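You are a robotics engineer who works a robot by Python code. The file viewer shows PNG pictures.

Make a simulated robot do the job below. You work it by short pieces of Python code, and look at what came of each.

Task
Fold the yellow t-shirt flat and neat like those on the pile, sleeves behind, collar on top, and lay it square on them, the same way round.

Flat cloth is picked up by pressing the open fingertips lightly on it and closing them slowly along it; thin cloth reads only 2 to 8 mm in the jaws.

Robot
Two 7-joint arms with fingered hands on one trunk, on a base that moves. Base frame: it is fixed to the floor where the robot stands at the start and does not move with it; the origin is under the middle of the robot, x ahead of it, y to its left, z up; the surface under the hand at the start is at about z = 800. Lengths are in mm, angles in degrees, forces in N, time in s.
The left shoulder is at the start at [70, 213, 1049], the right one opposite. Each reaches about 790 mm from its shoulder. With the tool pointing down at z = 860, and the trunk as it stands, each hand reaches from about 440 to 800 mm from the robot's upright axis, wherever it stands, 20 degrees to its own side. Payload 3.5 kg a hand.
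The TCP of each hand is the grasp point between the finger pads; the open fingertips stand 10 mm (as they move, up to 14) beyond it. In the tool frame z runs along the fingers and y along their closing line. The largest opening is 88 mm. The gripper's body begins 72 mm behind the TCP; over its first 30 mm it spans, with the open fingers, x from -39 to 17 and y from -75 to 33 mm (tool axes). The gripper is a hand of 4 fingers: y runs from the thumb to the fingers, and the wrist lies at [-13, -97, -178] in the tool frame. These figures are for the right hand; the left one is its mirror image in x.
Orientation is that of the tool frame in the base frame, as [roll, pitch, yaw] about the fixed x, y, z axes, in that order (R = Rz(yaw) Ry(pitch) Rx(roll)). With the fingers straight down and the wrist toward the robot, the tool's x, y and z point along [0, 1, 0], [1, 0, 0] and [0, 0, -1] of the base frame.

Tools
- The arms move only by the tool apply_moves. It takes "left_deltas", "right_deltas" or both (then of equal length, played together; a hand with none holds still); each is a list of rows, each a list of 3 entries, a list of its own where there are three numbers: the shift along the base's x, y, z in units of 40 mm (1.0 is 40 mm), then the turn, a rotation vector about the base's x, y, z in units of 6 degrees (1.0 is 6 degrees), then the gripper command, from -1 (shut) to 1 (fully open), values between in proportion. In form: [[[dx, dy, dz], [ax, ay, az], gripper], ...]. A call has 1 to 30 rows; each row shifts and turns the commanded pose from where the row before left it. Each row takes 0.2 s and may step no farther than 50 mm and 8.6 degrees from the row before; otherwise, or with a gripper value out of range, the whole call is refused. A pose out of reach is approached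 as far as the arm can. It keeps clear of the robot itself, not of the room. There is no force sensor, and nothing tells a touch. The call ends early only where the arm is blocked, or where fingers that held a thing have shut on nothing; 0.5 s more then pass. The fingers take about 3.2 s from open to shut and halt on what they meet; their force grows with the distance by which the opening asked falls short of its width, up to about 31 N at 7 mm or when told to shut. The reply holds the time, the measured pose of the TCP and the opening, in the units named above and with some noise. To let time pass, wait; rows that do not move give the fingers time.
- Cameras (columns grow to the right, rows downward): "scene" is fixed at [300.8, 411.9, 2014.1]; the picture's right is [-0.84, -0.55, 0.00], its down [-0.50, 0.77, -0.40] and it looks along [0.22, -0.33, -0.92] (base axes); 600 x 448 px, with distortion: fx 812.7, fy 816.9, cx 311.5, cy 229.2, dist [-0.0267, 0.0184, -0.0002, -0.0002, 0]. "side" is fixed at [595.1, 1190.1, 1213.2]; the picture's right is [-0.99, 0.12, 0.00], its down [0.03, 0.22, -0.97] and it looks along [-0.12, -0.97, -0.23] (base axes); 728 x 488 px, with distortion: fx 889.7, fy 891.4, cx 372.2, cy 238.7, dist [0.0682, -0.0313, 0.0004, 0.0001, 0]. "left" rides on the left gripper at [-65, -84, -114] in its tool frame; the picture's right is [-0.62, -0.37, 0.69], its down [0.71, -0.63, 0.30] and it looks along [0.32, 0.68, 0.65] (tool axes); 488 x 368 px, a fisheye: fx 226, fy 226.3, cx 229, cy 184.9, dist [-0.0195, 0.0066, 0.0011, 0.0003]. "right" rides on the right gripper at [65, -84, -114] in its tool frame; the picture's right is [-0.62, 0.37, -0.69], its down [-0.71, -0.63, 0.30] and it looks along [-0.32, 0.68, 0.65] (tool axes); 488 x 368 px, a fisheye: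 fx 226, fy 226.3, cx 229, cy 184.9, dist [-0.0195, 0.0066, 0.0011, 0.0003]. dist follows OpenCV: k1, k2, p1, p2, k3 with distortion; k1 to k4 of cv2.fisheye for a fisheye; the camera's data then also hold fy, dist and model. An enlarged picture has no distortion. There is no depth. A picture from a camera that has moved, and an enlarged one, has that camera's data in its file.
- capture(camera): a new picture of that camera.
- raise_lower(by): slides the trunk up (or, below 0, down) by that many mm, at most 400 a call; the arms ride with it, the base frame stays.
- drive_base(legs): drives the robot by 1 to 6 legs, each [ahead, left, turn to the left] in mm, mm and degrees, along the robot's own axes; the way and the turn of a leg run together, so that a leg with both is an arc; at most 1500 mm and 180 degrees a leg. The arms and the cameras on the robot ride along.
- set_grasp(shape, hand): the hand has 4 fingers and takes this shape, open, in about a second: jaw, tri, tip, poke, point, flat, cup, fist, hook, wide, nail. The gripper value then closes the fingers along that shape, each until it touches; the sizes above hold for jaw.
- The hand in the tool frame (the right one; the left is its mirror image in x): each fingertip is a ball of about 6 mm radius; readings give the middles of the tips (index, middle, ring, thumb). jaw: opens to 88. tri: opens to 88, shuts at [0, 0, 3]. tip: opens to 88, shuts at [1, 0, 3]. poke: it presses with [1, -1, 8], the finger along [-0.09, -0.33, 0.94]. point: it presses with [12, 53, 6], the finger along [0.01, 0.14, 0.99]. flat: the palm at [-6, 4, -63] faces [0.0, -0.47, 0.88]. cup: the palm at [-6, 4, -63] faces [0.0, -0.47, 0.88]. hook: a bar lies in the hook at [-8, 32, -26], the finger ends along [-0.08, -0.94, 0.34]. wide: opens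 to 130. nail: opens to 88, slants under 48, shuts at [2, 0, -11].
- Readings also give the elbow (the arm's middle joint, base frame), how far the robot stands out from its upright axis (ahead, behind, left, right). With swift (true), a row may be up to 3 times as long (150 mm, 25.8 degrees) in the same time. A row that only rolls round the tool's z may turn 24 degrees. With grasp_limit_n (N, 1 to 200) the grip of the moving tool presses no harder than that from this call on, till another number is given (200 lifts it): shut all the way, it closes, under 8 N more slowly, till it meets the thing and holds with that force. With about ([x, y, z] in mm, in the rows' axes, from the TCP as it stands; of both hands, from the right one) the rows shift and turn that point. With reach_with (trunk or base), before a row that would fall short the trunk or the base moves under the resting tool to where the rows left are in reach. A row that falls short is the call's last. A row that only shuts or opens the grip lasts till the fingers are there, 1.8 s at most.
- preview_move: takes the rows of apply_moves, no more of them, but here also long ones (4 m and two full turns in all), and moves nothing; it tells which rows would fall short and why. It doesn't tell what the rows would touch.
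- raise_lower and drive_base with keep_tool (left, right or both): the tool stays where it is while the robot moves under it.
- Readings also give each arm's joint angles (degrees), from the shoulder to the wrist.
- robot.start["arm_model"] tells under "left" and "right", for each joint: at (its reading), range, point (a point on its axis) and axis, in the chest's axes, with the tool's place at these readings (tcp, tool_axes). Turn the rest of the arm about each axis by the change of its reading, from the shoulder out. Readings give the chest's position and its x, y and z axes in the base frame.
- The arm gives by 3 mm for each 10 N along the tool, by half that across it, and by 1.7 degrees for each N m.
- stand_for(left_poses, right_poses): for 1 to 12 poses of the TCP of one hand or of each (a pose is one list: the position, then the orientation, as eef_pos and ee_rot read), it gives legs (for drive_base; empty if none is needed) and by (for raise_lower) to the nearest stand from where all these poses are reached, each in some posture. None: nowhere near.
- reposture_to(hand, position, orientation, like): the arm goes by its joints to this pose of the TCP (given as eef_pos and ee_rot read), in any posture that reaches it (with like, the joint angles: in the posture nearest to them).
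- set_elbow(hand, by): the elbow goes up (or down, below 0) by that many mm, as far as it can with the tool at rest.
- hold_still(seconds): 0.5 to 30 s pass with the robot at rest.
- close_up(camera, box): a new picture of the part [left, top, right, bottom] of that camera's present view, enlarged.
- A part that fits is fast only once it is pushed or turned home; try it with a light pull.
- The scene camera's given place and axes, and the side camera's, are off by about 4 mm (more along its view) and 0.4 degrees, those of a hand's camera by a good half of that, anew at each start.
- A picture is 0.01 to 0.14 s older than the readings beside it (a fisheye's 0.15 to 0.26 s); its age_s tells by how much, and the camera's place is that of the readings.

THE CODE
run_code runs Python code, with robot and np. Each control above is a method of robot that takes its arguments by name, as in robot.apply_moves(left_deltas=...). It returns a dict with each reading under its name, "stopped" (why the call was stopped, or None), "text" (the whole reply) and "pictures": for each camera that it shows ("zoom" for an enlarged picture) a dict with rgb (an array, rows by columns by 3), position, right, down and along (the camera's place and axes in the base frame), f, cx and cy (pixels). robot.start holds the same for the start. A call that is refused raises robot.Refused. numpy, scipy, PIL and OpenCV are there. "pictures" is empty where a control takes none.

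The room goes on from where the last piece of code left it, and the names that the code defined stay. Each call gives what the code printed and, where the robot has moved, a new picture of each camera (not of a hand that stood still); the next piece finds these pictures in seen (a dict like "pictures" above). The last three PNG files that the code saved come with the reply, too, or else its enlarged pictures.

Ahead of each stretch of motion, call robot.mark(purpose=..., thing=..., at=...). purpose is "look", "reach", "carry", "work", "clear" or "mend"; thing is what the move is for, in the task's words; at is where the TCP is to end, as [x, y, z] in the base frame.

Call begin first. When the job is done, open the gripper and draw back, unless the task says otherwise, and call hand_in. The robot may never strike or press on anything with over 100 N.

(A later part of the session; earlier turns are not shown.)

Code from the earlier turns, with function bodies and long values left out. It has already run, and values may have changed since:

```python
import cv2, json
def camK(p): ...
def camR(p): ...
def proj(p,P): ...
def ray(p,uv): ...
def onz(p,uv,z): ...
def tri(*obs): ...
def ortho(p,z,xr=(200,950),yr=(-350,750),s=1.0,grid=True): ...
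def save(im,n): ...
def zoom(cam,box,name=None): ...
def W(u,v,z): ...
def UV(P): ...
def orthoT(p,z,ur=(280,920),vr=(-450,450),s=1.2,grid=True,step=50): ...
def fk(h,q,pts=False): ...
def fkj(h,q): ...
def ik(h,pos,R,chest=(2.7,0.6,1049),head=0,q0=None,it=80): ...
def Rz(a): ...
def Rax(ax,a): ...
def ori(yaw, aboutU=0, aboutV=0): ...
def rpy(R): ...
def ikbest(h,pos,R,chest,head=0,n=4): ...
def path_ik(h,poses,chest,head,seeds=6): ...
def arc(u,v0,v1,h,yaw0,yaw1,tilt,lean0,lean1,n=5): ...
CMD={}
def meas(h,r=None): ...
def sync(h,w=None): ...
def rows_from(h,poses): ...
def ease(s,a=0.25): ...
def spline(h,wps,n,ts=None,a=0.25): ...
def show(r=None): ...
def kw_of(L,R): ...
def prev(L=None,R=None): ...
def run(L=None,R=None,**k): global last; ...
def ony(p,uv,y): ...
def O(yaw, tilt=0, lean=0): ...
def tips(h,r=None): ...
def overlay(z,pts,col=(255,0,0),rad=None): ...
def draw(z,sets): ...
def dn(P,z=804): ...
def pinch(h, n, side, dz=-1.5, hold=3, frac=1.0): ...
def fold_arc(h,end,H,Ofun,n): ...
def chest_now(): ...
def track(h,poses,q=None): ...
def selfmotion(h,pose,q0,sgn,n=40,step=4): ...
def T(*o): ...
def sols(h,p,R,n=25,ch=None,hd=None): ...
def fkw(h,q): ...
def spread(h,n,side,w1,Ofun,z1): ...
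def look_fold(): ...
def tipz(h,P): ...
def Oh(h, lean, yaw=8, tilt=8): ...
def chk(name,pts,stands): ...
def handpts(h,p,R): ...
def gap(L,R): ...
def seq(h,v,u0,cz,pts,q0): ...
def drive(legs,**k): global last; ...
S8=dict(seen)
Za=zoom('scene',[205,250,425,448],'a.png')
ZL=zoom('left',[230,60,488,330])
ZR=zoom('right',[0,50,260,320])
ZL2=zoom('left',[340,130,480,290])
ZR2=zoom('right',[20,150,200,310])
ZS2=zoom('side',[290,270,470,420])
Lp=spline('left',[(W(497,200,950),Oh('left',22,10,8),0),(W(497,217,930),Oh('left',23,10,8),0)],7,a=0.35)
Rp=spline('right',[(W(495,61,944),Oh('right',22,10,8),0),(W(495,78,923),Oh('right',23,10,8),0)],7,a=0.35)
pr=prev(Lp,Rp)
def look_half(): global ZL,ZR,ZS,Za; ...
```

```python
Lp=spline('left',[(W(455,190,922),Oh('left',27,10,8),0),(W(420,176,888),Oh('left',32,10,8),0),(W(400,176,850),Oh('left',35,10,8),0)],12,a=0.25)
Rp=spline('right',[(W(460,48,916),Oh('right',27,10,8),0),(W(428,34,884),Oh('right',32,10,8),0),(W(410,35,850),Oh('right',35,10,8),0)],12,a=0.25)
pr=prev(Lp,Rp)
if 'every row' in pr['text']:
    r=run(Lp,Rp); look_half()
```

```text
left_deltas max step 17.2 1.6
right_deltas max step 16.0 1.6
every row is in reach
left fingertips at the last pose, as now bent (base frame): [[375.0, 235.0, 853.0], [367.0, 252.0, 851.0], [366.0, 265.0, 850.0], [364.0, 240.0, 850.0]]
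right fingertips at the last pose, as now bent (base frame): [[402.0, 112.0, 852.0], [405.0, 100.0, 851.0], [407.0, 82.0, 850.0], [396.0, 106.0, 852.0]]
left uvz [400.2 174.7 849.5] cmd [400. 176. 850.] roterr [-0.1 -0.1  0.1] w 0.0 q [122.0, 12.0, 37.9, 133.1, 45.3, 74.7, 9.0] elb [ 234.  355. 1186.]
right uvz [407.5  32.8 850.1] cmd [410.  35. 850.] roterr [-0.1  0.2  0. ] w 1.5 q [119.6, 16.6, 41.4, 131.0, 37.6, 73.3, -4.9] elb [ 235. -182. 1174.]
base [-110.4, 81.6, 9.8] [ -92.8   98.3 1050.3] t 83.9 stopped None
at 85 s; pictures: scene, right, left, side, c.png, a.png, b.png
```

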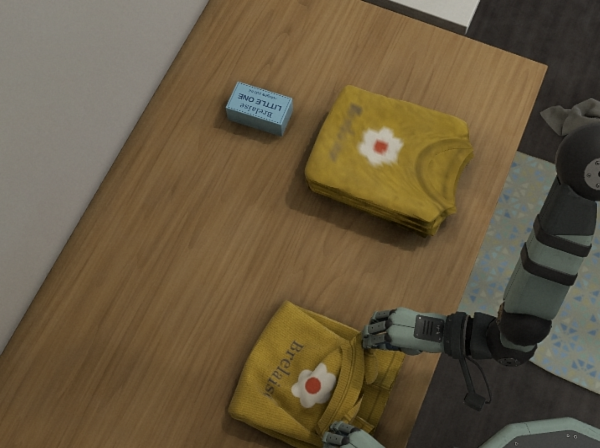

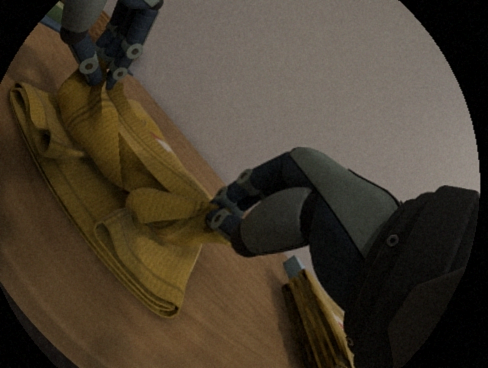

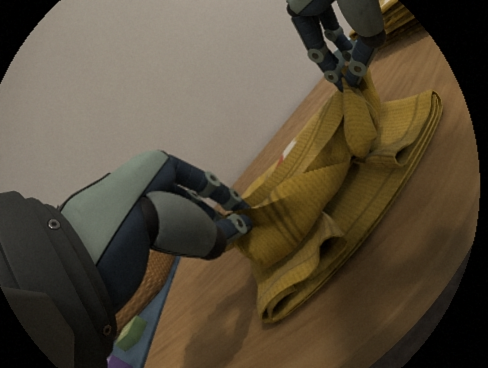

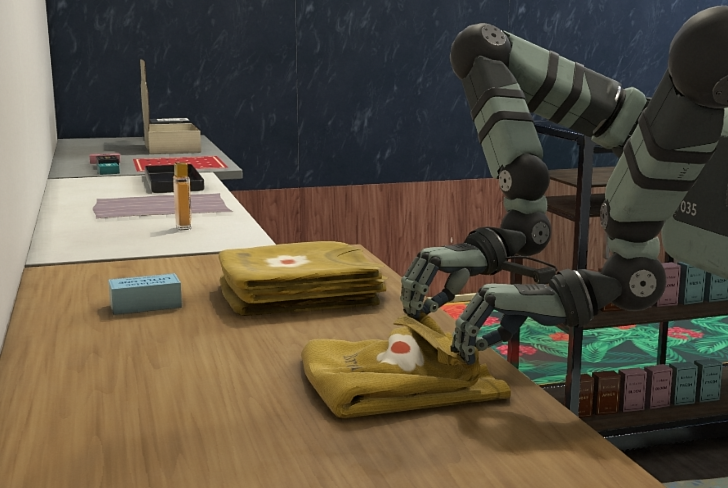

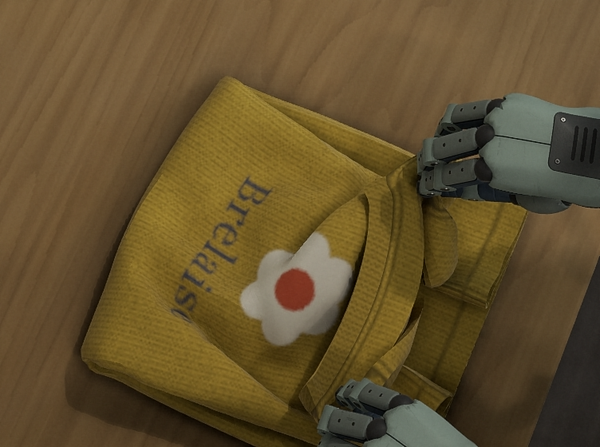

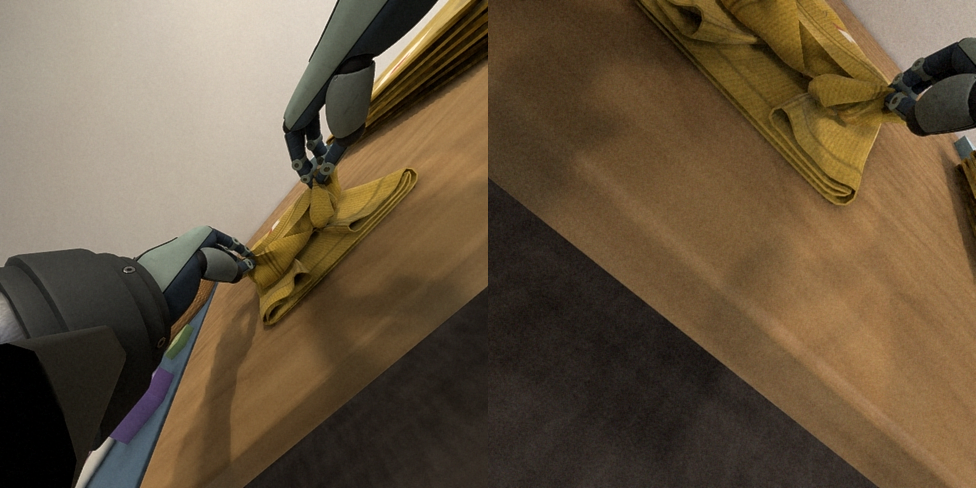

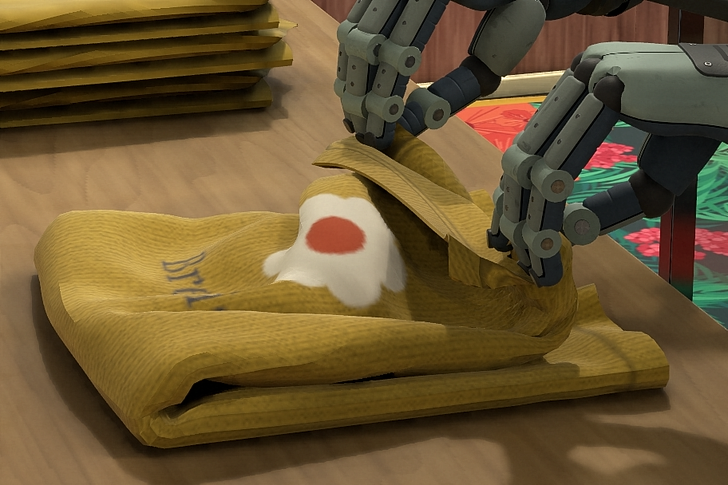

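```python
print('red',T((Za,(295,290)),(ZS,(335,235))))
print('B',T((Za,(257,188)),(ZS,(185,260))))
print('collar tip R',T((Za,(372,183)),(ZS,(315,163))))
print('collar tip L',T((Za,(302,404)),(ZS,(450,280))))
sc=robot.capture(camera='scene')['pictures']['scene']
save(orthoT(Za,822,(310,630),(-40,240),2.4),'a.png')
ZR=zoom('right',[70,120,240,290]); ZL=robot.capture(camera='left')['pictures']['left']
im=cv2.resize(ZL['rgb'][70:330,200:460],(488,488),interpolation=cv2.INTER_CUBIC)
save(np.clip(np.hstack([im,ZR['rgb']])*1.4,0,255).astype(np.uint8),'b.png')
```

```text
red (array([466.5, 114.6, 846.2]), [2.1, 2.1])
B (array([513.4,  62.3, 822.3]), [2.3, 2.3])
collar tip R (array([449.7,  39.7, 850.3]), [2.0, 2.0])
collar tip L (array([438.8, 171.6, 844.9]), [0.8, 0.8])
at 90 s; pictures: a.png, b.png
```

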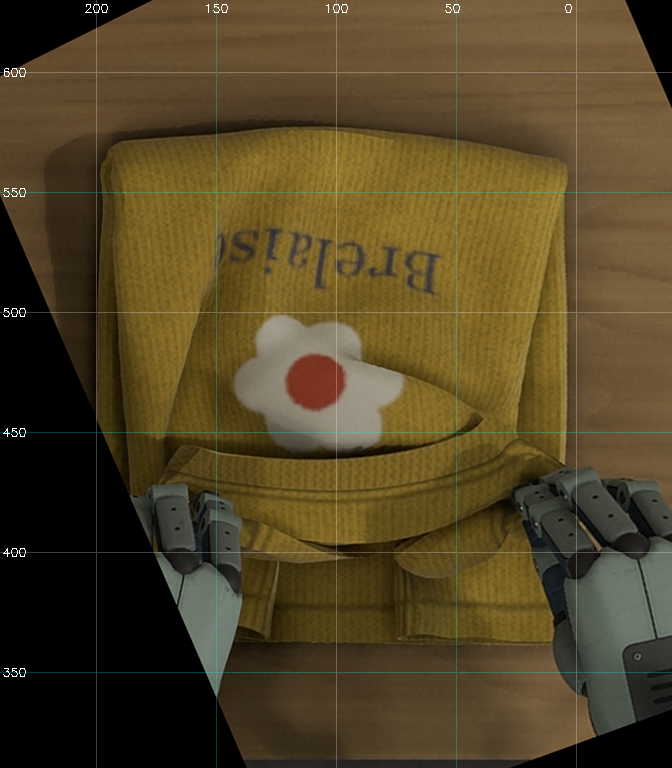

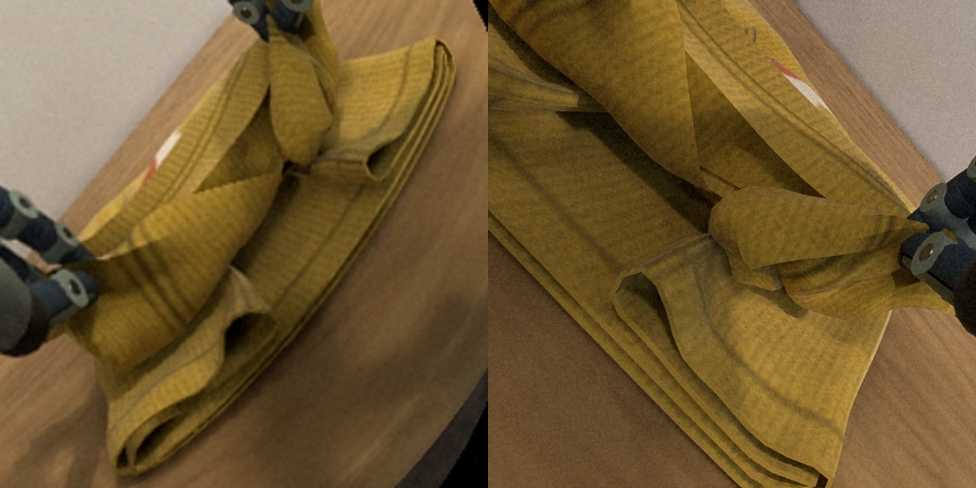

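```python
Lp=spline('left',[(W(412,175,905),Oh('left',30,10,8),0),(W(450,174,968),Oh('left',22,10,8),0),(W(505,173,1008),Oh('left',14,10,8),0)],12,a=0.25)
Rp=spline('right',[(W(418,34,903),Oh('right',30,10,8),0),(W(454,33,963),Oh('right',22,10,8),0),(W(505,32,1001),Oh('right',14,10,8),0)],12,a=0.25)
pr=prev(Lp,Rp)
if 'every row' in pr['text']:
    robot.mark(purpose='mend',thing='yellow t-shirt, lay the top half back to free the bunched sleeve',at=list(W(780,30,812)))
    r=run(Lp,Rp)
    zoom('side',[260,180,560,430],'b.png')
```

```text
left_deltas max step 22.7 2.6
right_deltas max step 21.5 2.6
every row is in reach
left fingertips at the last pose, as now bent (base frame): [[479.0, 250.0, 1007.0], [471.0, 268.0, 1007.0], [468.0, 280.0, 1006.0], [469.0, 255.0, 1008.0]]
right fingertips at the last pose, as now bent (base frame): [[497.0, 126.0, 1000.0], [499.0, 114.0, 999.0], [500.0, 96.0, 998.0], [490.0, 120.0, 1002.0]]
left uvz [ 505.6  171.3 1007.9] cmd [ 505.  173. 1008.] roterr [-0.4 -0.2  0.2] w 0.0 q [145.8, 16.6, 38.2, 100.5, 27.1, 2.0, -13.3] elb [ 155.  378. 1275.]
right uvz [ 502.7   29.8 1001. ] cmd [ 505.   32. 1001.] roterr [-0.3 -0.5 -0. ] w 1.3 q [133.7, 25.2, 58.7, 99.6, 44.7, 9.0, -23.1] elb [ 185. -218. 1230.]
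base [-110.4, 81.7, 9.8] [ -92.4   98.2 1049.5] t 97.2 stopped None
at 97 s; pictures: scene, right, left, side, b.png
```

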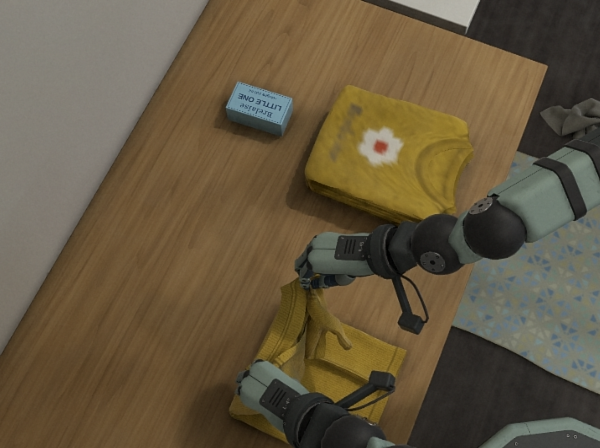

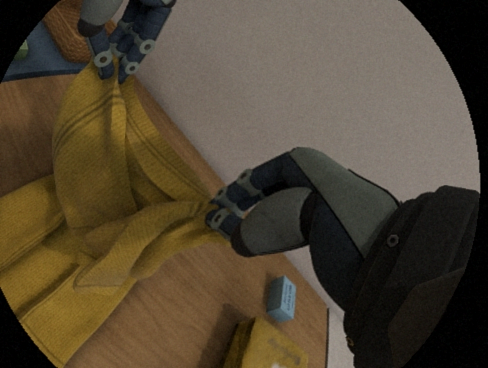

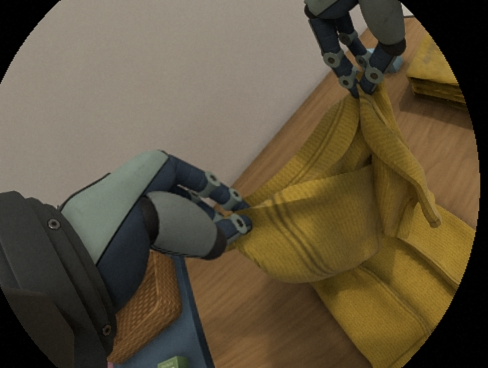

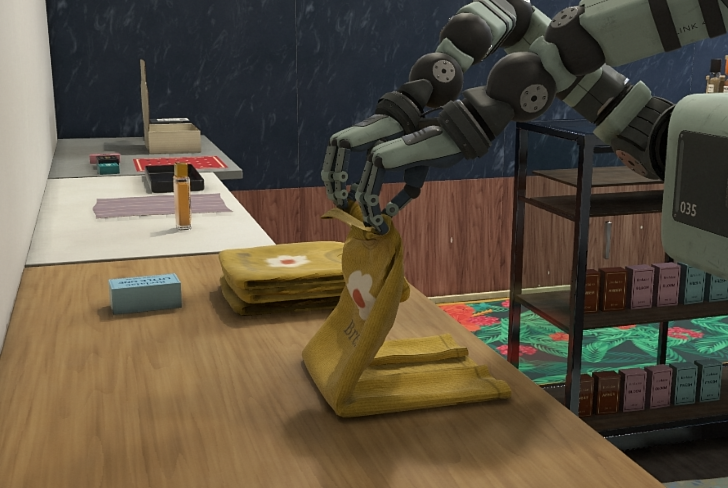

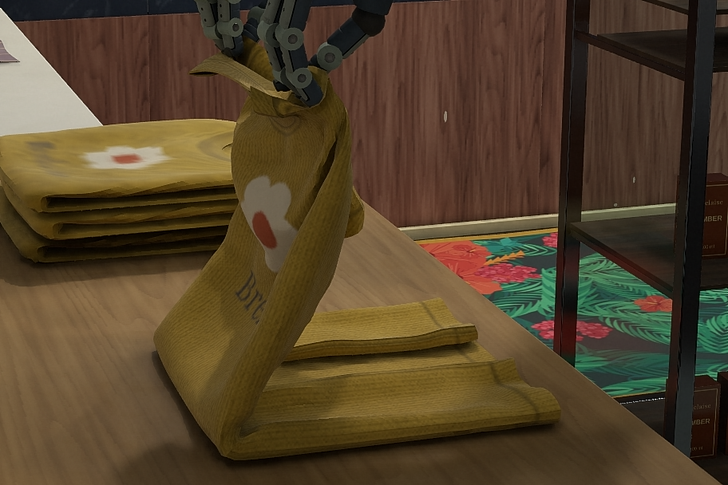

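```python
r=drive([[200,0,0]])
zoom('side',[100,180,540,450],'b.png')
```

```text
left uvz [ 704.7  170.1 1008.5] cmd [ 704.5  173.6 1008. ] roterr [-0.4 -0.2 -0. ] w 0.0 q [145.9, 16.6, 38.2, 100.6, 27.1, 2.0, -13.3] elb [ 355.  377. 1275.]
right uvz [ 701.3   28.7 1001.2] cmd [ 704.8   32.6 1001. ] roterr [ 0.  -0.1 -0.2] w 1.3 q [133.6, 25.2, 58.8, 99.4, 44.8, 8.4, -22.9] elb [ 384. -219. 1230.]
base [86.3, 115.9, 9.9] [ 106.7   97.9 1049.2] t 99.8 stopped None
at 100 s; pictures: scene, right, left, side, b.png
```

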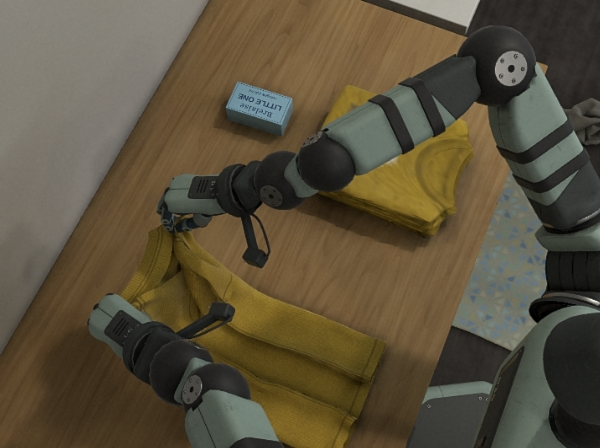

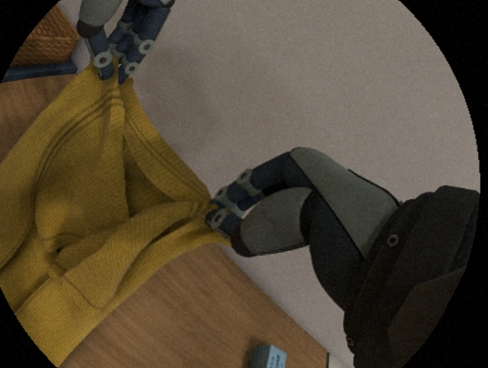

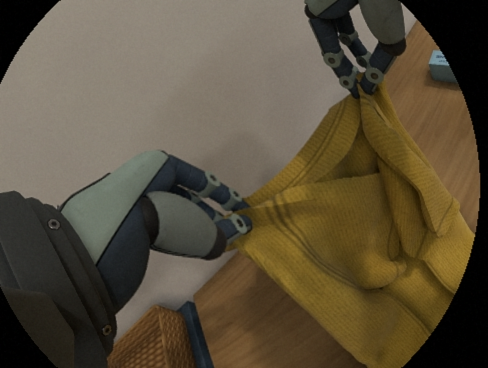

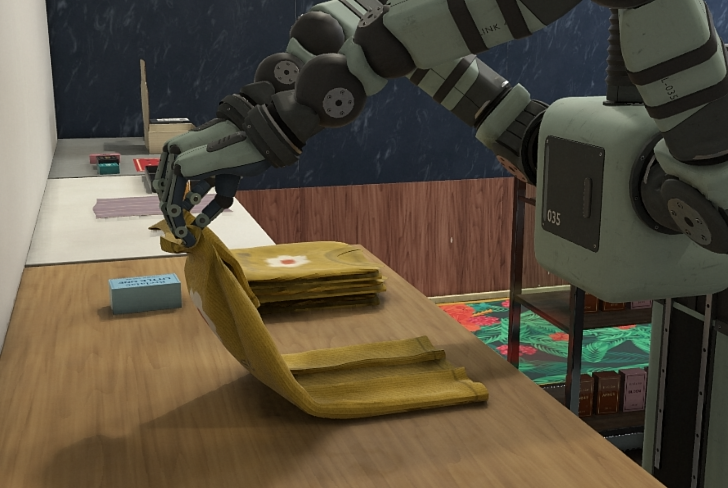

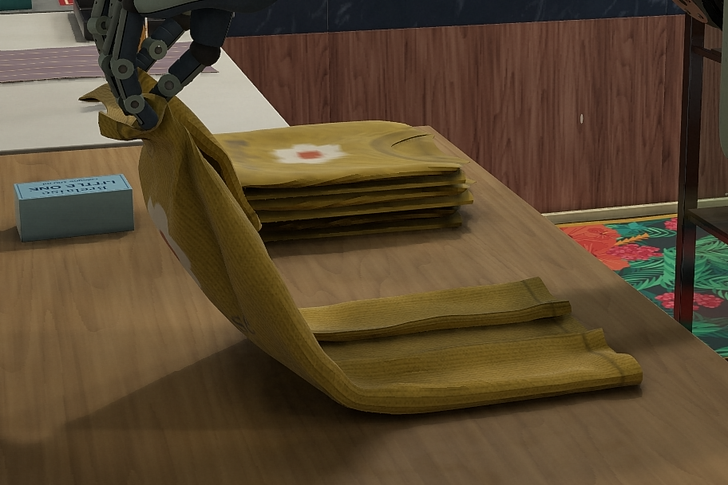

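```python
def syncp():
    for h in ('left','right'):
        p,R=meas(h); CMD[h]=(p,CMD[h][1],CMD[h][2])
syncp()
Lp=spline('left',[(W(762,172,945),Oh('left',9,10,8),0),(W(797,173,875),Oh('left',4,10,8),0),(W(812,173,814),Oh('left',0,10,8),0)],14,a=0.25)
Rp=spline('right',[(W(756,30,940),Oh('right',9,10,8),0),(W(789,31,872),Oh('right',4,10,8),0),(W(803,31,813),Oh('right',0,10,8),0)],14,a=0.25)
pr=prev(Lp,Rp)
if 'every row' in pr['text']:
    r=run(Lp,Rp)
    zoom('side',[20,290,300,470],'b.png')
    sc=robot.capture(camera='scene')['pictures']['scene']; save(orthoT(sc,808,(330,930),(-100,260),1.3),'c.png')
```

```text
left_deltas max step 21.9 1.4
right_deltas max step 21.1 1.4
every row is in reach
left fingertips at the last pose, as now bent (base frame): [[781.0, 305.0, 810.0], [773.0, 322.0, 811.0], [770.0, 334.0, 810.0], [770.0, 309.0, 814.0]]
right fingertips at the last pose, as now bent (base frame): [[793.0, 179.0, 810.0], [795.0, 167.0, 809.0], [796.0, 149.0, 808.0], [787.0, 173.0, 814.0]]
left uvz [812.8 173.  813.6] cmd [812. 173. 814.] roterr [-0.5 -0.4 -0. ] w 0.0 q [107.4, 3.5, 31.1, 53.6, 16.0, -15.7, -21.0] elb [ 464.  312. 1114.]
right uvz [804.1  31.7 813.4] cmd [803.  31. 813.] roterr [-0.   0.1 -0.1] w 1.3 q [103.6, 6.8, 48.6, 52.9, 30.3, -10.5, -34.9] elb [ 465. -130. 1100.]
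base [86.3, 115.9, 9.9] [ 108.3   98.  1049.5] t 103.8 stopped None
at 104 s; pictures: scene, right, left, side, b.png, c.png
```

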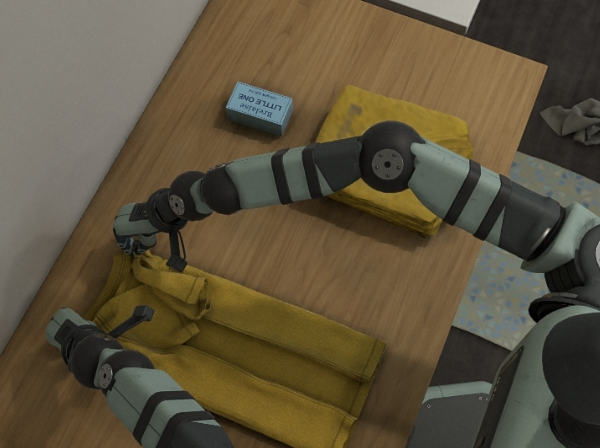

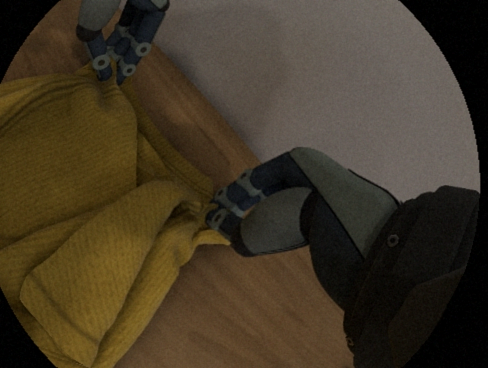

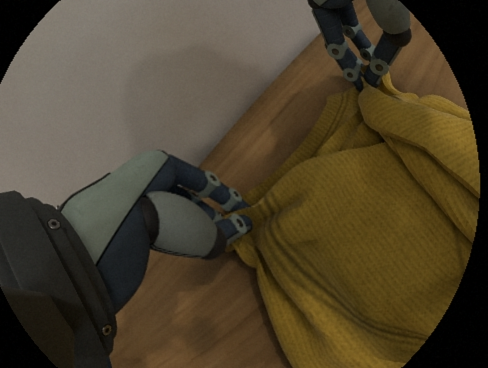

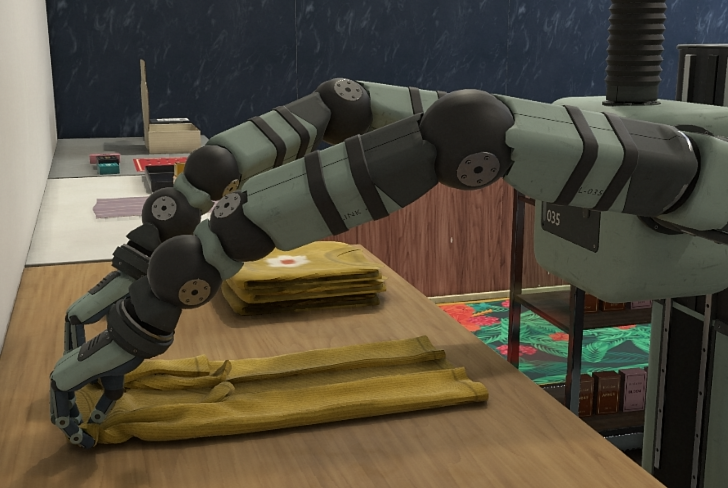

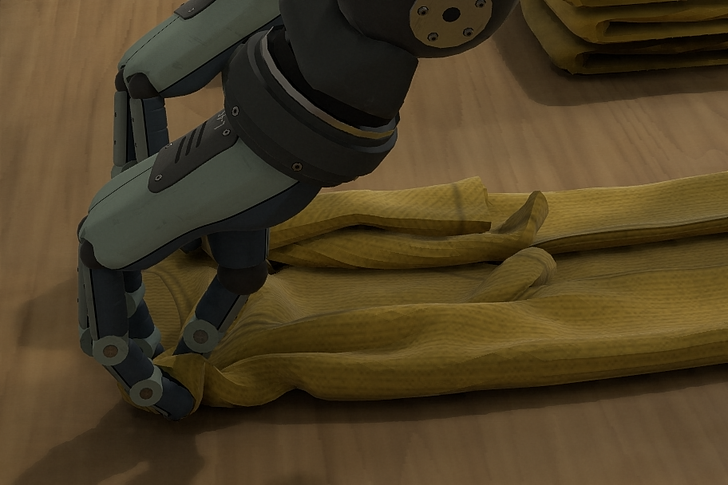

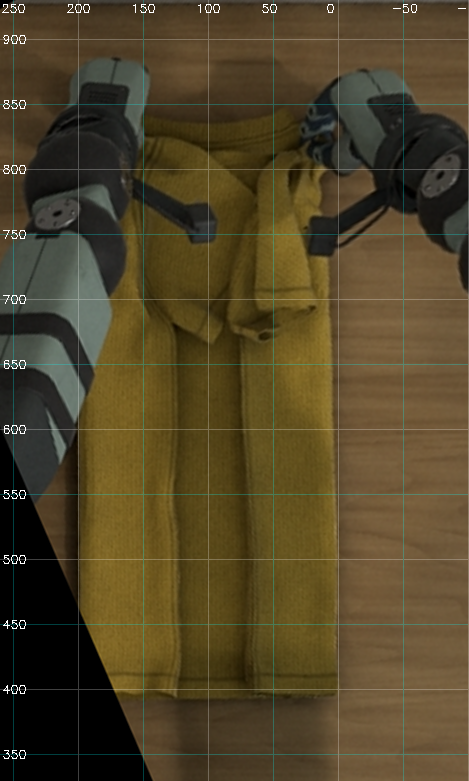

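```python
def unpinch(h,w1,n,side,z1,Ofun,frac=1.0):
    p,R,w=CMD[h]; d=R[:,1].copy(); d[2]=0; d/=np.linalg.norm(d); out=[]
    out.append((np.r_[p[:2],z1],Ofun(0),0))
    for i in range(1,n+1):
        s=i/n; q=p+side*d*frac*w1/2*s; q[2]=z1
        out.append((q,Ofun(s),w1*s))
    return out+[out[-1]]*2
Lp=unpinch('left',52,11,+1,810.5,lambda s:Oh('left',-1.5,10,8)); Rp=unpinch('right',52,11,+1,809.5,lambda s:Oh('right',-1.5,10,8))
print(gap(Lp,Rp)); pr=prev(Lp,Rp)
def look_sh():
    global ZL,ZR
    ZL=robot.capture(camera='left')['pictures']['left']; ZR=robot.capture(camera='right')['pictures']['right']
    a=cv2.resize(ZL['rgb'][40:340,180:480],(600,600),interpolation=cv2.INTER_CUBIC); b=cv2.resize(ZR['rgb'][40:340,0:300],(600,600),interpolation=cv2.INTER_CUBIC)
    save(np.clip(np.hstack([a,b])*1.4,0,255).astype(np.uint8),'a.png'); zoom('side',[10,300,280,470],'b.png')
    z=zoom('scene',[50,200,260,400]); save(orthoT(z,810,(620,920),(-40,240),2.4),'c.png')
if 'every row' in pr['text']:
    r=run(Lp,Rp); look_sh()
```

```text
[32. 32. 31. 30. 29. 28. 28. 27. 26. 25. 24. 24. 24. 24.]
left_deltas max step 3.5 1.5
right_deltas max step 3.5 1.5
every row is in reach
left fingertips at the last pose, as now bent (base frame): [[807.0, 305.0, 806.0], [798.0, 322.0, 807.0], [796.0, 334.0, 807.0], [796.0, 309.0, 810.0]]
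right fingertips at the last pose, as now bent (base frame): [[817.0, 188.0, 806.0], [819.0, 176.0, 805.0], [820.0, 158.0, 805.0], [812.0, 182.0, 810.0]]
left uvz [839.2 168.5 811. ] cmd [837.6 168.5 810.5] roterr [-0.3 -0.2 -0.2] w 55.2 q [97.9, -3.4, 27.7, 29.6, 15.5, -30.1, -21.2] elb [ 468.  278. 1064.]
right uvz [830.5  36.  810.1] cmd [828.6  35.5 809.5] roterr [ 0.1 -0.2 -0.1] w 53.5 q [96.9, -2.5, 43.7, 30.0, 29.1, -24.0, -36.3] elb [ 468.  -83. 1064.]
base [86.3, 115.9, 9.9] [ 107.8   98.  1049.5] t 107.3 stopped None
at 107 s; pictures: scene, right, left, side, a.png, b.png, c.png
```

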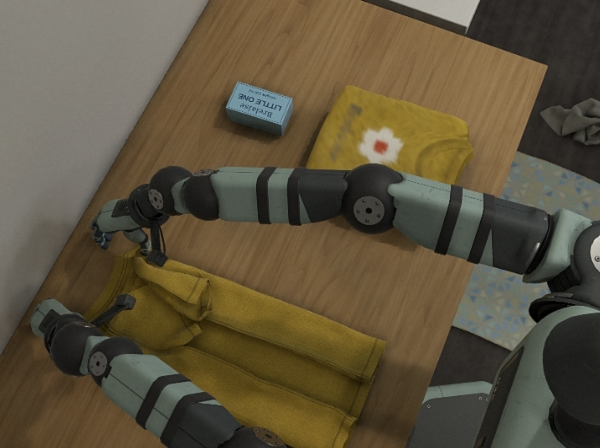

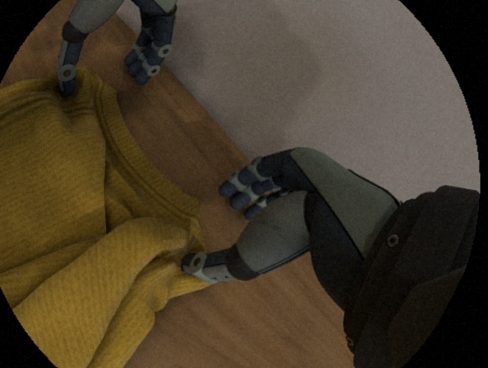

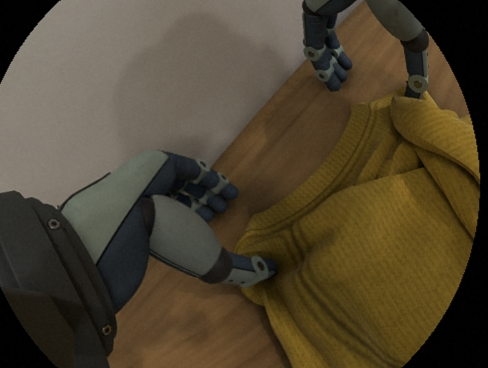

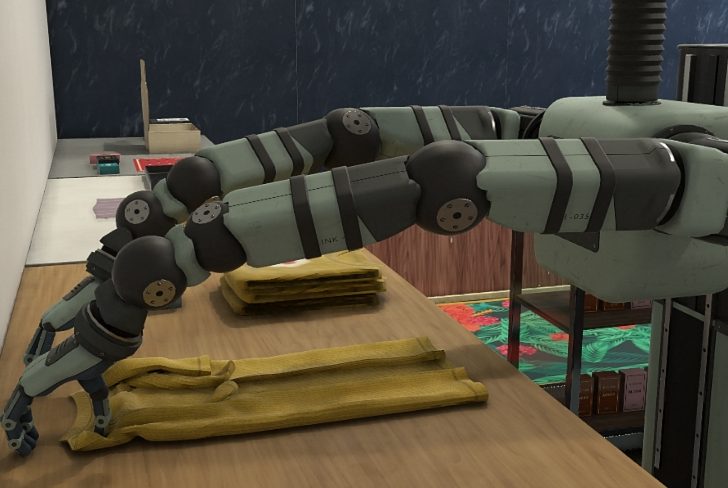

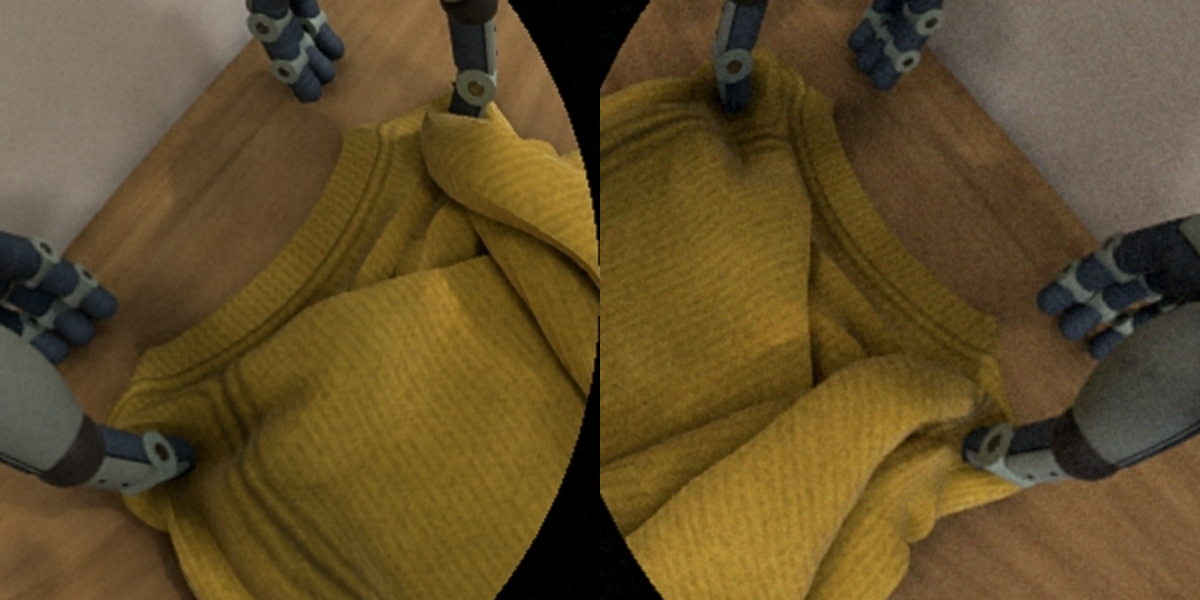

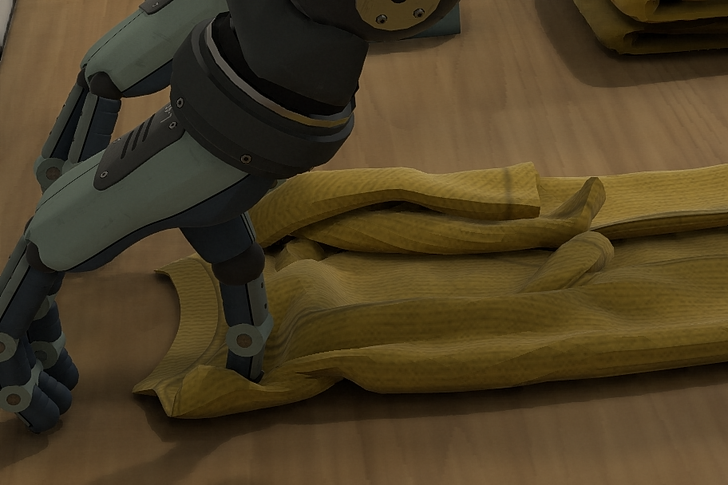

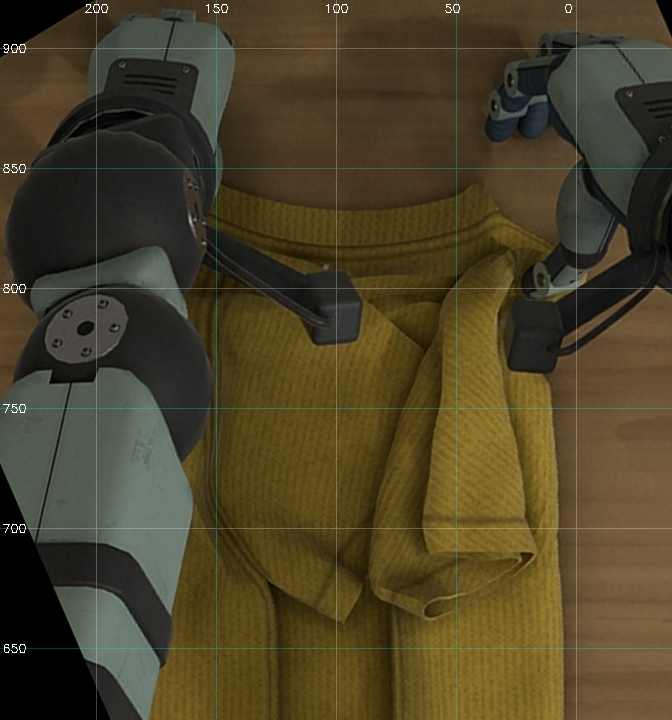

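```python
a=orthoT(ZL,804,(720,900),(-20,230),2.6,step=25); b=orthoT(ZR,803,(720,900),(-20,230),2.6,step=25)
save(np.clip(np.hstack([a,b])*1.35,0,255).astype(np.uint8),'a.png')
z1=zoom('left',[215,190,315,310]); z2=zoom('right',[130,180,240,310]); save(np.clip(np.hstack([z1['rgb'],z2['rgb']])*1.5,0,255).astype(np.uint8),'b.png')
print(UV(tips('left')).round(1),UV(tips('right')).round(1))
```

```text
[[869.6 157.1 809.6]
 [872.2 172.  805.5]
 [876.  185.  806.7]
 [804.5 174.5 808.2]] [[860.6  47.3 808.2]
 [863.5  33.1 805.6]
 [866.2  17.8 806.7]
 [795.9  31.  807.3]]
at 107 s; pictures: a.png, b.png
```

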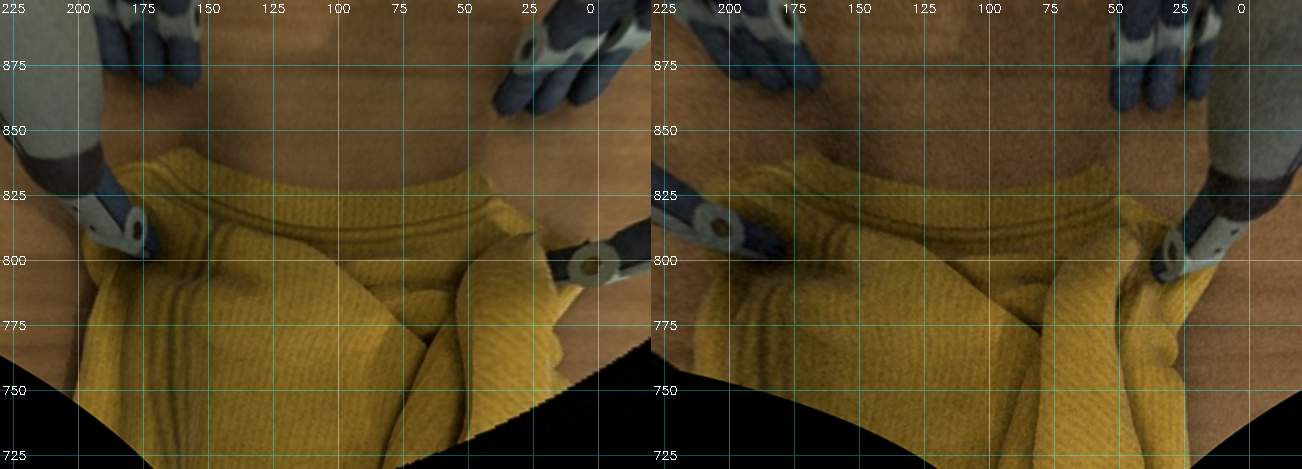

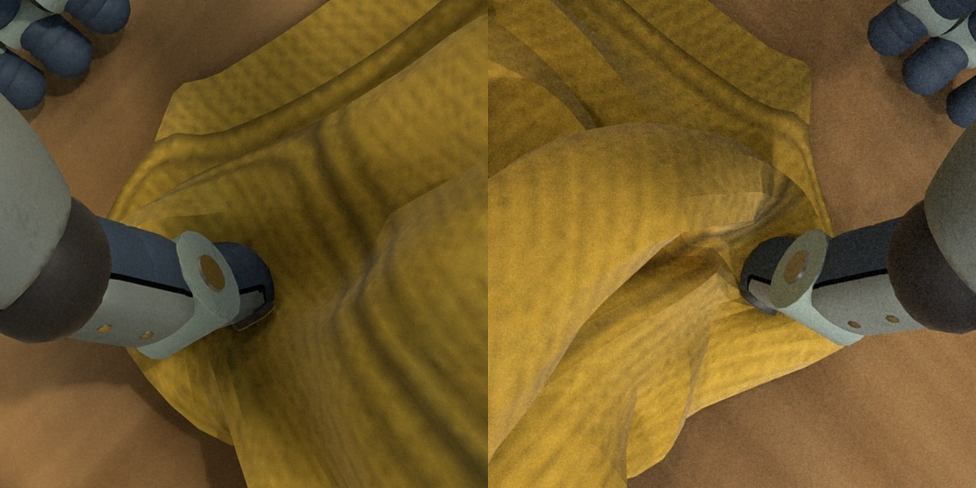

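```python
syncp()
RL=Oh('left',-1.5,15,4); RR=Oh('right',-2,25,3)
Lp=spline('left',[(W(832,168,838),Oh('left',0,11,7),56),(W(799,166,838),RL,58),(W(796,166,809.5),RL,58)],10,ts=[0,0.3,0.62,1],a=0.2)
Rp=spline('right',[(W(823,36,840),Oh('right',0,14,7),56),(W(793,38,840),RR,58),(W(790,38,808),RR,58)],10,ts=[0,0.3,0.62,1],a=0.2)
print(gap(Lp,Rp)); pr=prev(Lp,Rp)
if 'every row' in pr['text']:
    r=run(Lp,Rp); look_sh(); print(UV(tips('left')).round(1),UV(tips('right')).round(1))
```

```text
[23. 25. 26. 29. 31. 34. 34. 34. 34. 34.]
left_deltas max step 16.9 2.0
right_deltas max step 15.3 4.6
every row is in reach
left fingertips at the last pose, as now bent (base frame): [[786.0, 293.0, 806.0], [786.0, 308.0, 805.0], [789.0, 321.0, 806.0], [720.0, 304.0, 806.0]]
right fingertips at the last pose, as now bent (base frame): [[794.0, 196.0, 804.0], [802.0, 184.0, 803.0], [810.0, 172.0, 805.0], [743.0, 155.0, 804.0]]
left uvz [795.4 165.8 810.5] cmd [796.  166.  809.5] roterr [-0.4 -0.2 -0.1] w 58.5 q [109.8, 2.0, 29.0, 57.3, 15.8, -16.7, -23.5] elb [ 461.  305. 1125.]
right uvz [789.   37.5 808.3] cmd [790.  38. 808.] roterr [-0.  -0.1 -0.3] w 57.2 q [104.1, 6.9, 46.8, 53.4, 26.9, -16.9, -47.5] elb [ 464. -131. 1102.]
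base [86.3, 115.9, 9.9] [ 107.8   97.7 1048.8] t 110.1 stopped None
[[826.5 152.1 807.7]
 [831.1 165.5 806.6]
 [835.1 178.  808.4]
 [760.6 175.5 807.3]] [[817.7  56.  805.1]
 [824.5  43.9 805.3]
 [830.4  31.4 806.8]
 [756.8  23.1 806.5]]
at 110 s; pictures: scene, right, left, side, a.png, b.png, c.png
```

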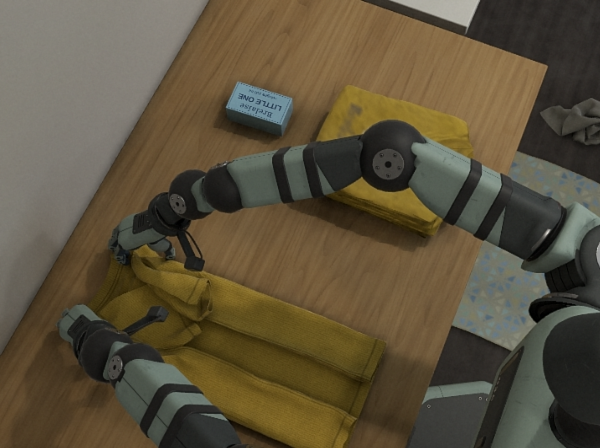

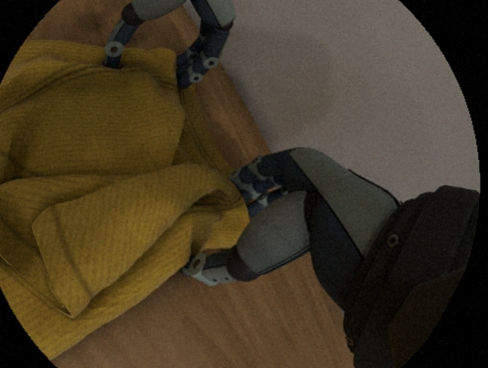

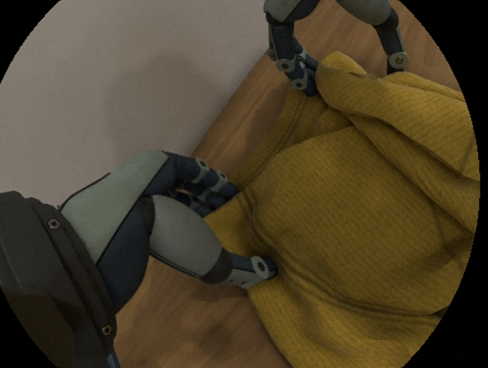

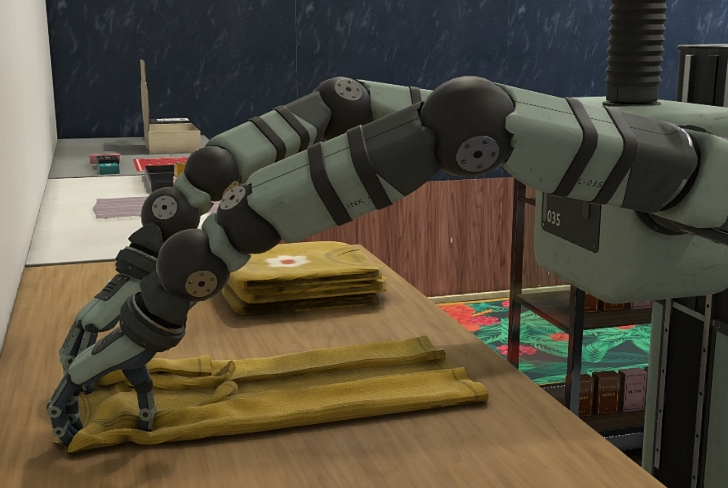

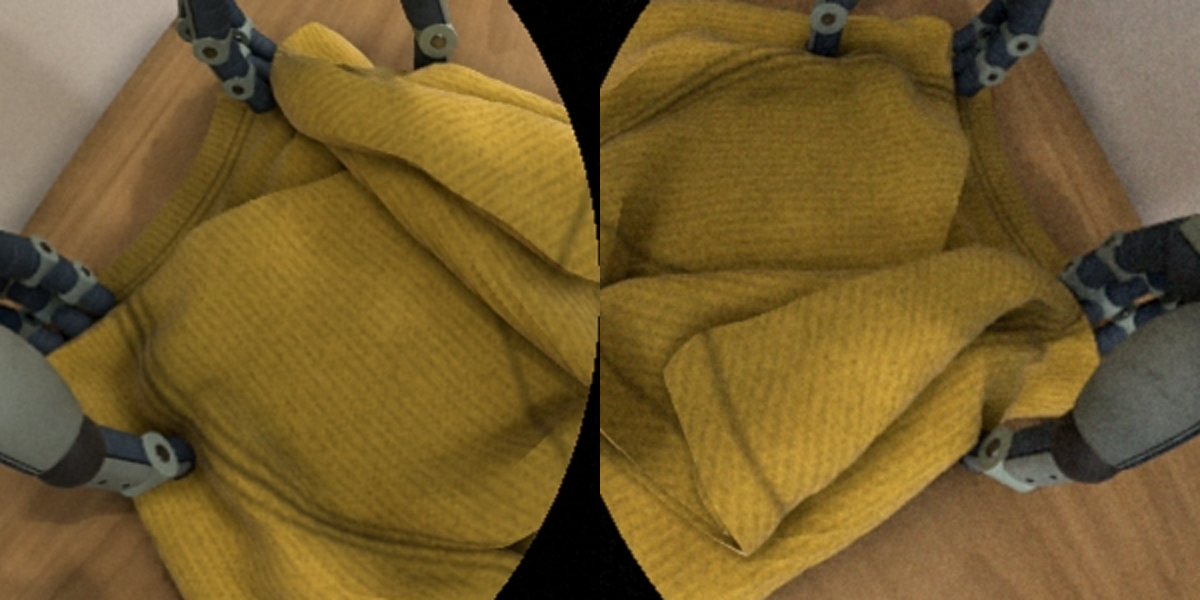

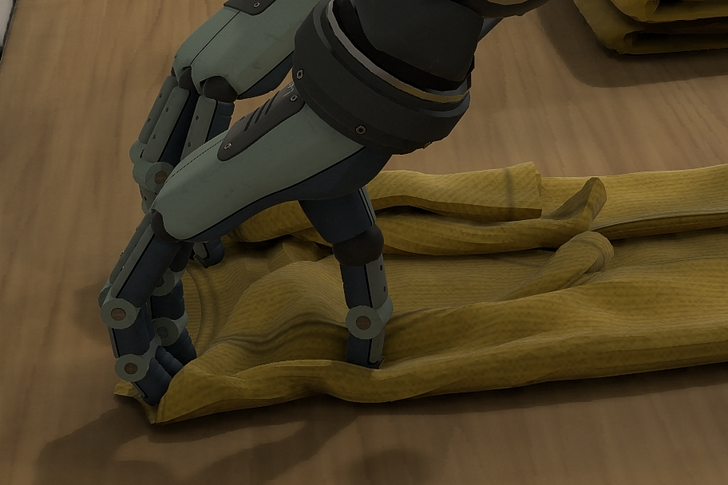

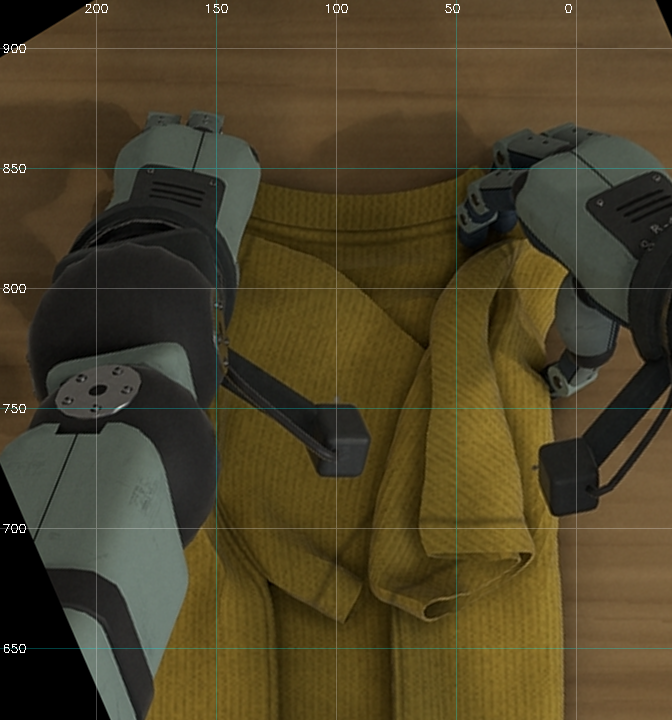

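```python
Lp=spread('left',8,-1,88,lambda s:Oh('left',-0.5,15,4),808.5)
Rp=spread('right',8,-1,88,lambda s:Oh('right',-1,25,3),807)
Lp+=[Lp[-1]]; Rp+=[Rp[-1]]
r=run(Lp,Rp); look_sh(); print(UV(tips('left')).round(1),UV(tips('right')).round(1))
```

```text
left uvz [780.7 169.6 809.8] cmd [781.5 169.9 808.5] roterr [-0.4 -0.2  0. ] w 82.5 q [111.9, 5.3, 31.9, 65.2, 17.7, -10.8, -25.2] elb [ 458.  321. 1137.]
right uvz [776.3  30.8 806.9] cmd [776.4  31.7 807. ] roterr [-0.1 -0.3 -0.4] w 86.2 q [106.1, 10.6, 47.1, 61.7, 26.1, -11.5, -46.9] elb [ 461. -150. 1112.]
base [86.3, 115.9, 9.9] [ 107.6   97.6 1049.2] t 112.8 stopped None
[[827.1 152.2 809.8]
 [833.3 165.2 806. ]
 [835.  178.6 808.5]
 [734.6 181.3 807.5]] [[818.4  55.9 805.3]
 [826.   43.6 804.7]
 [831.7  30.7 806.5]
 [730.1   8.8 804.7]]
at 115 s; pictures: scene, right, left, side, a.png, b.png, c.png
```

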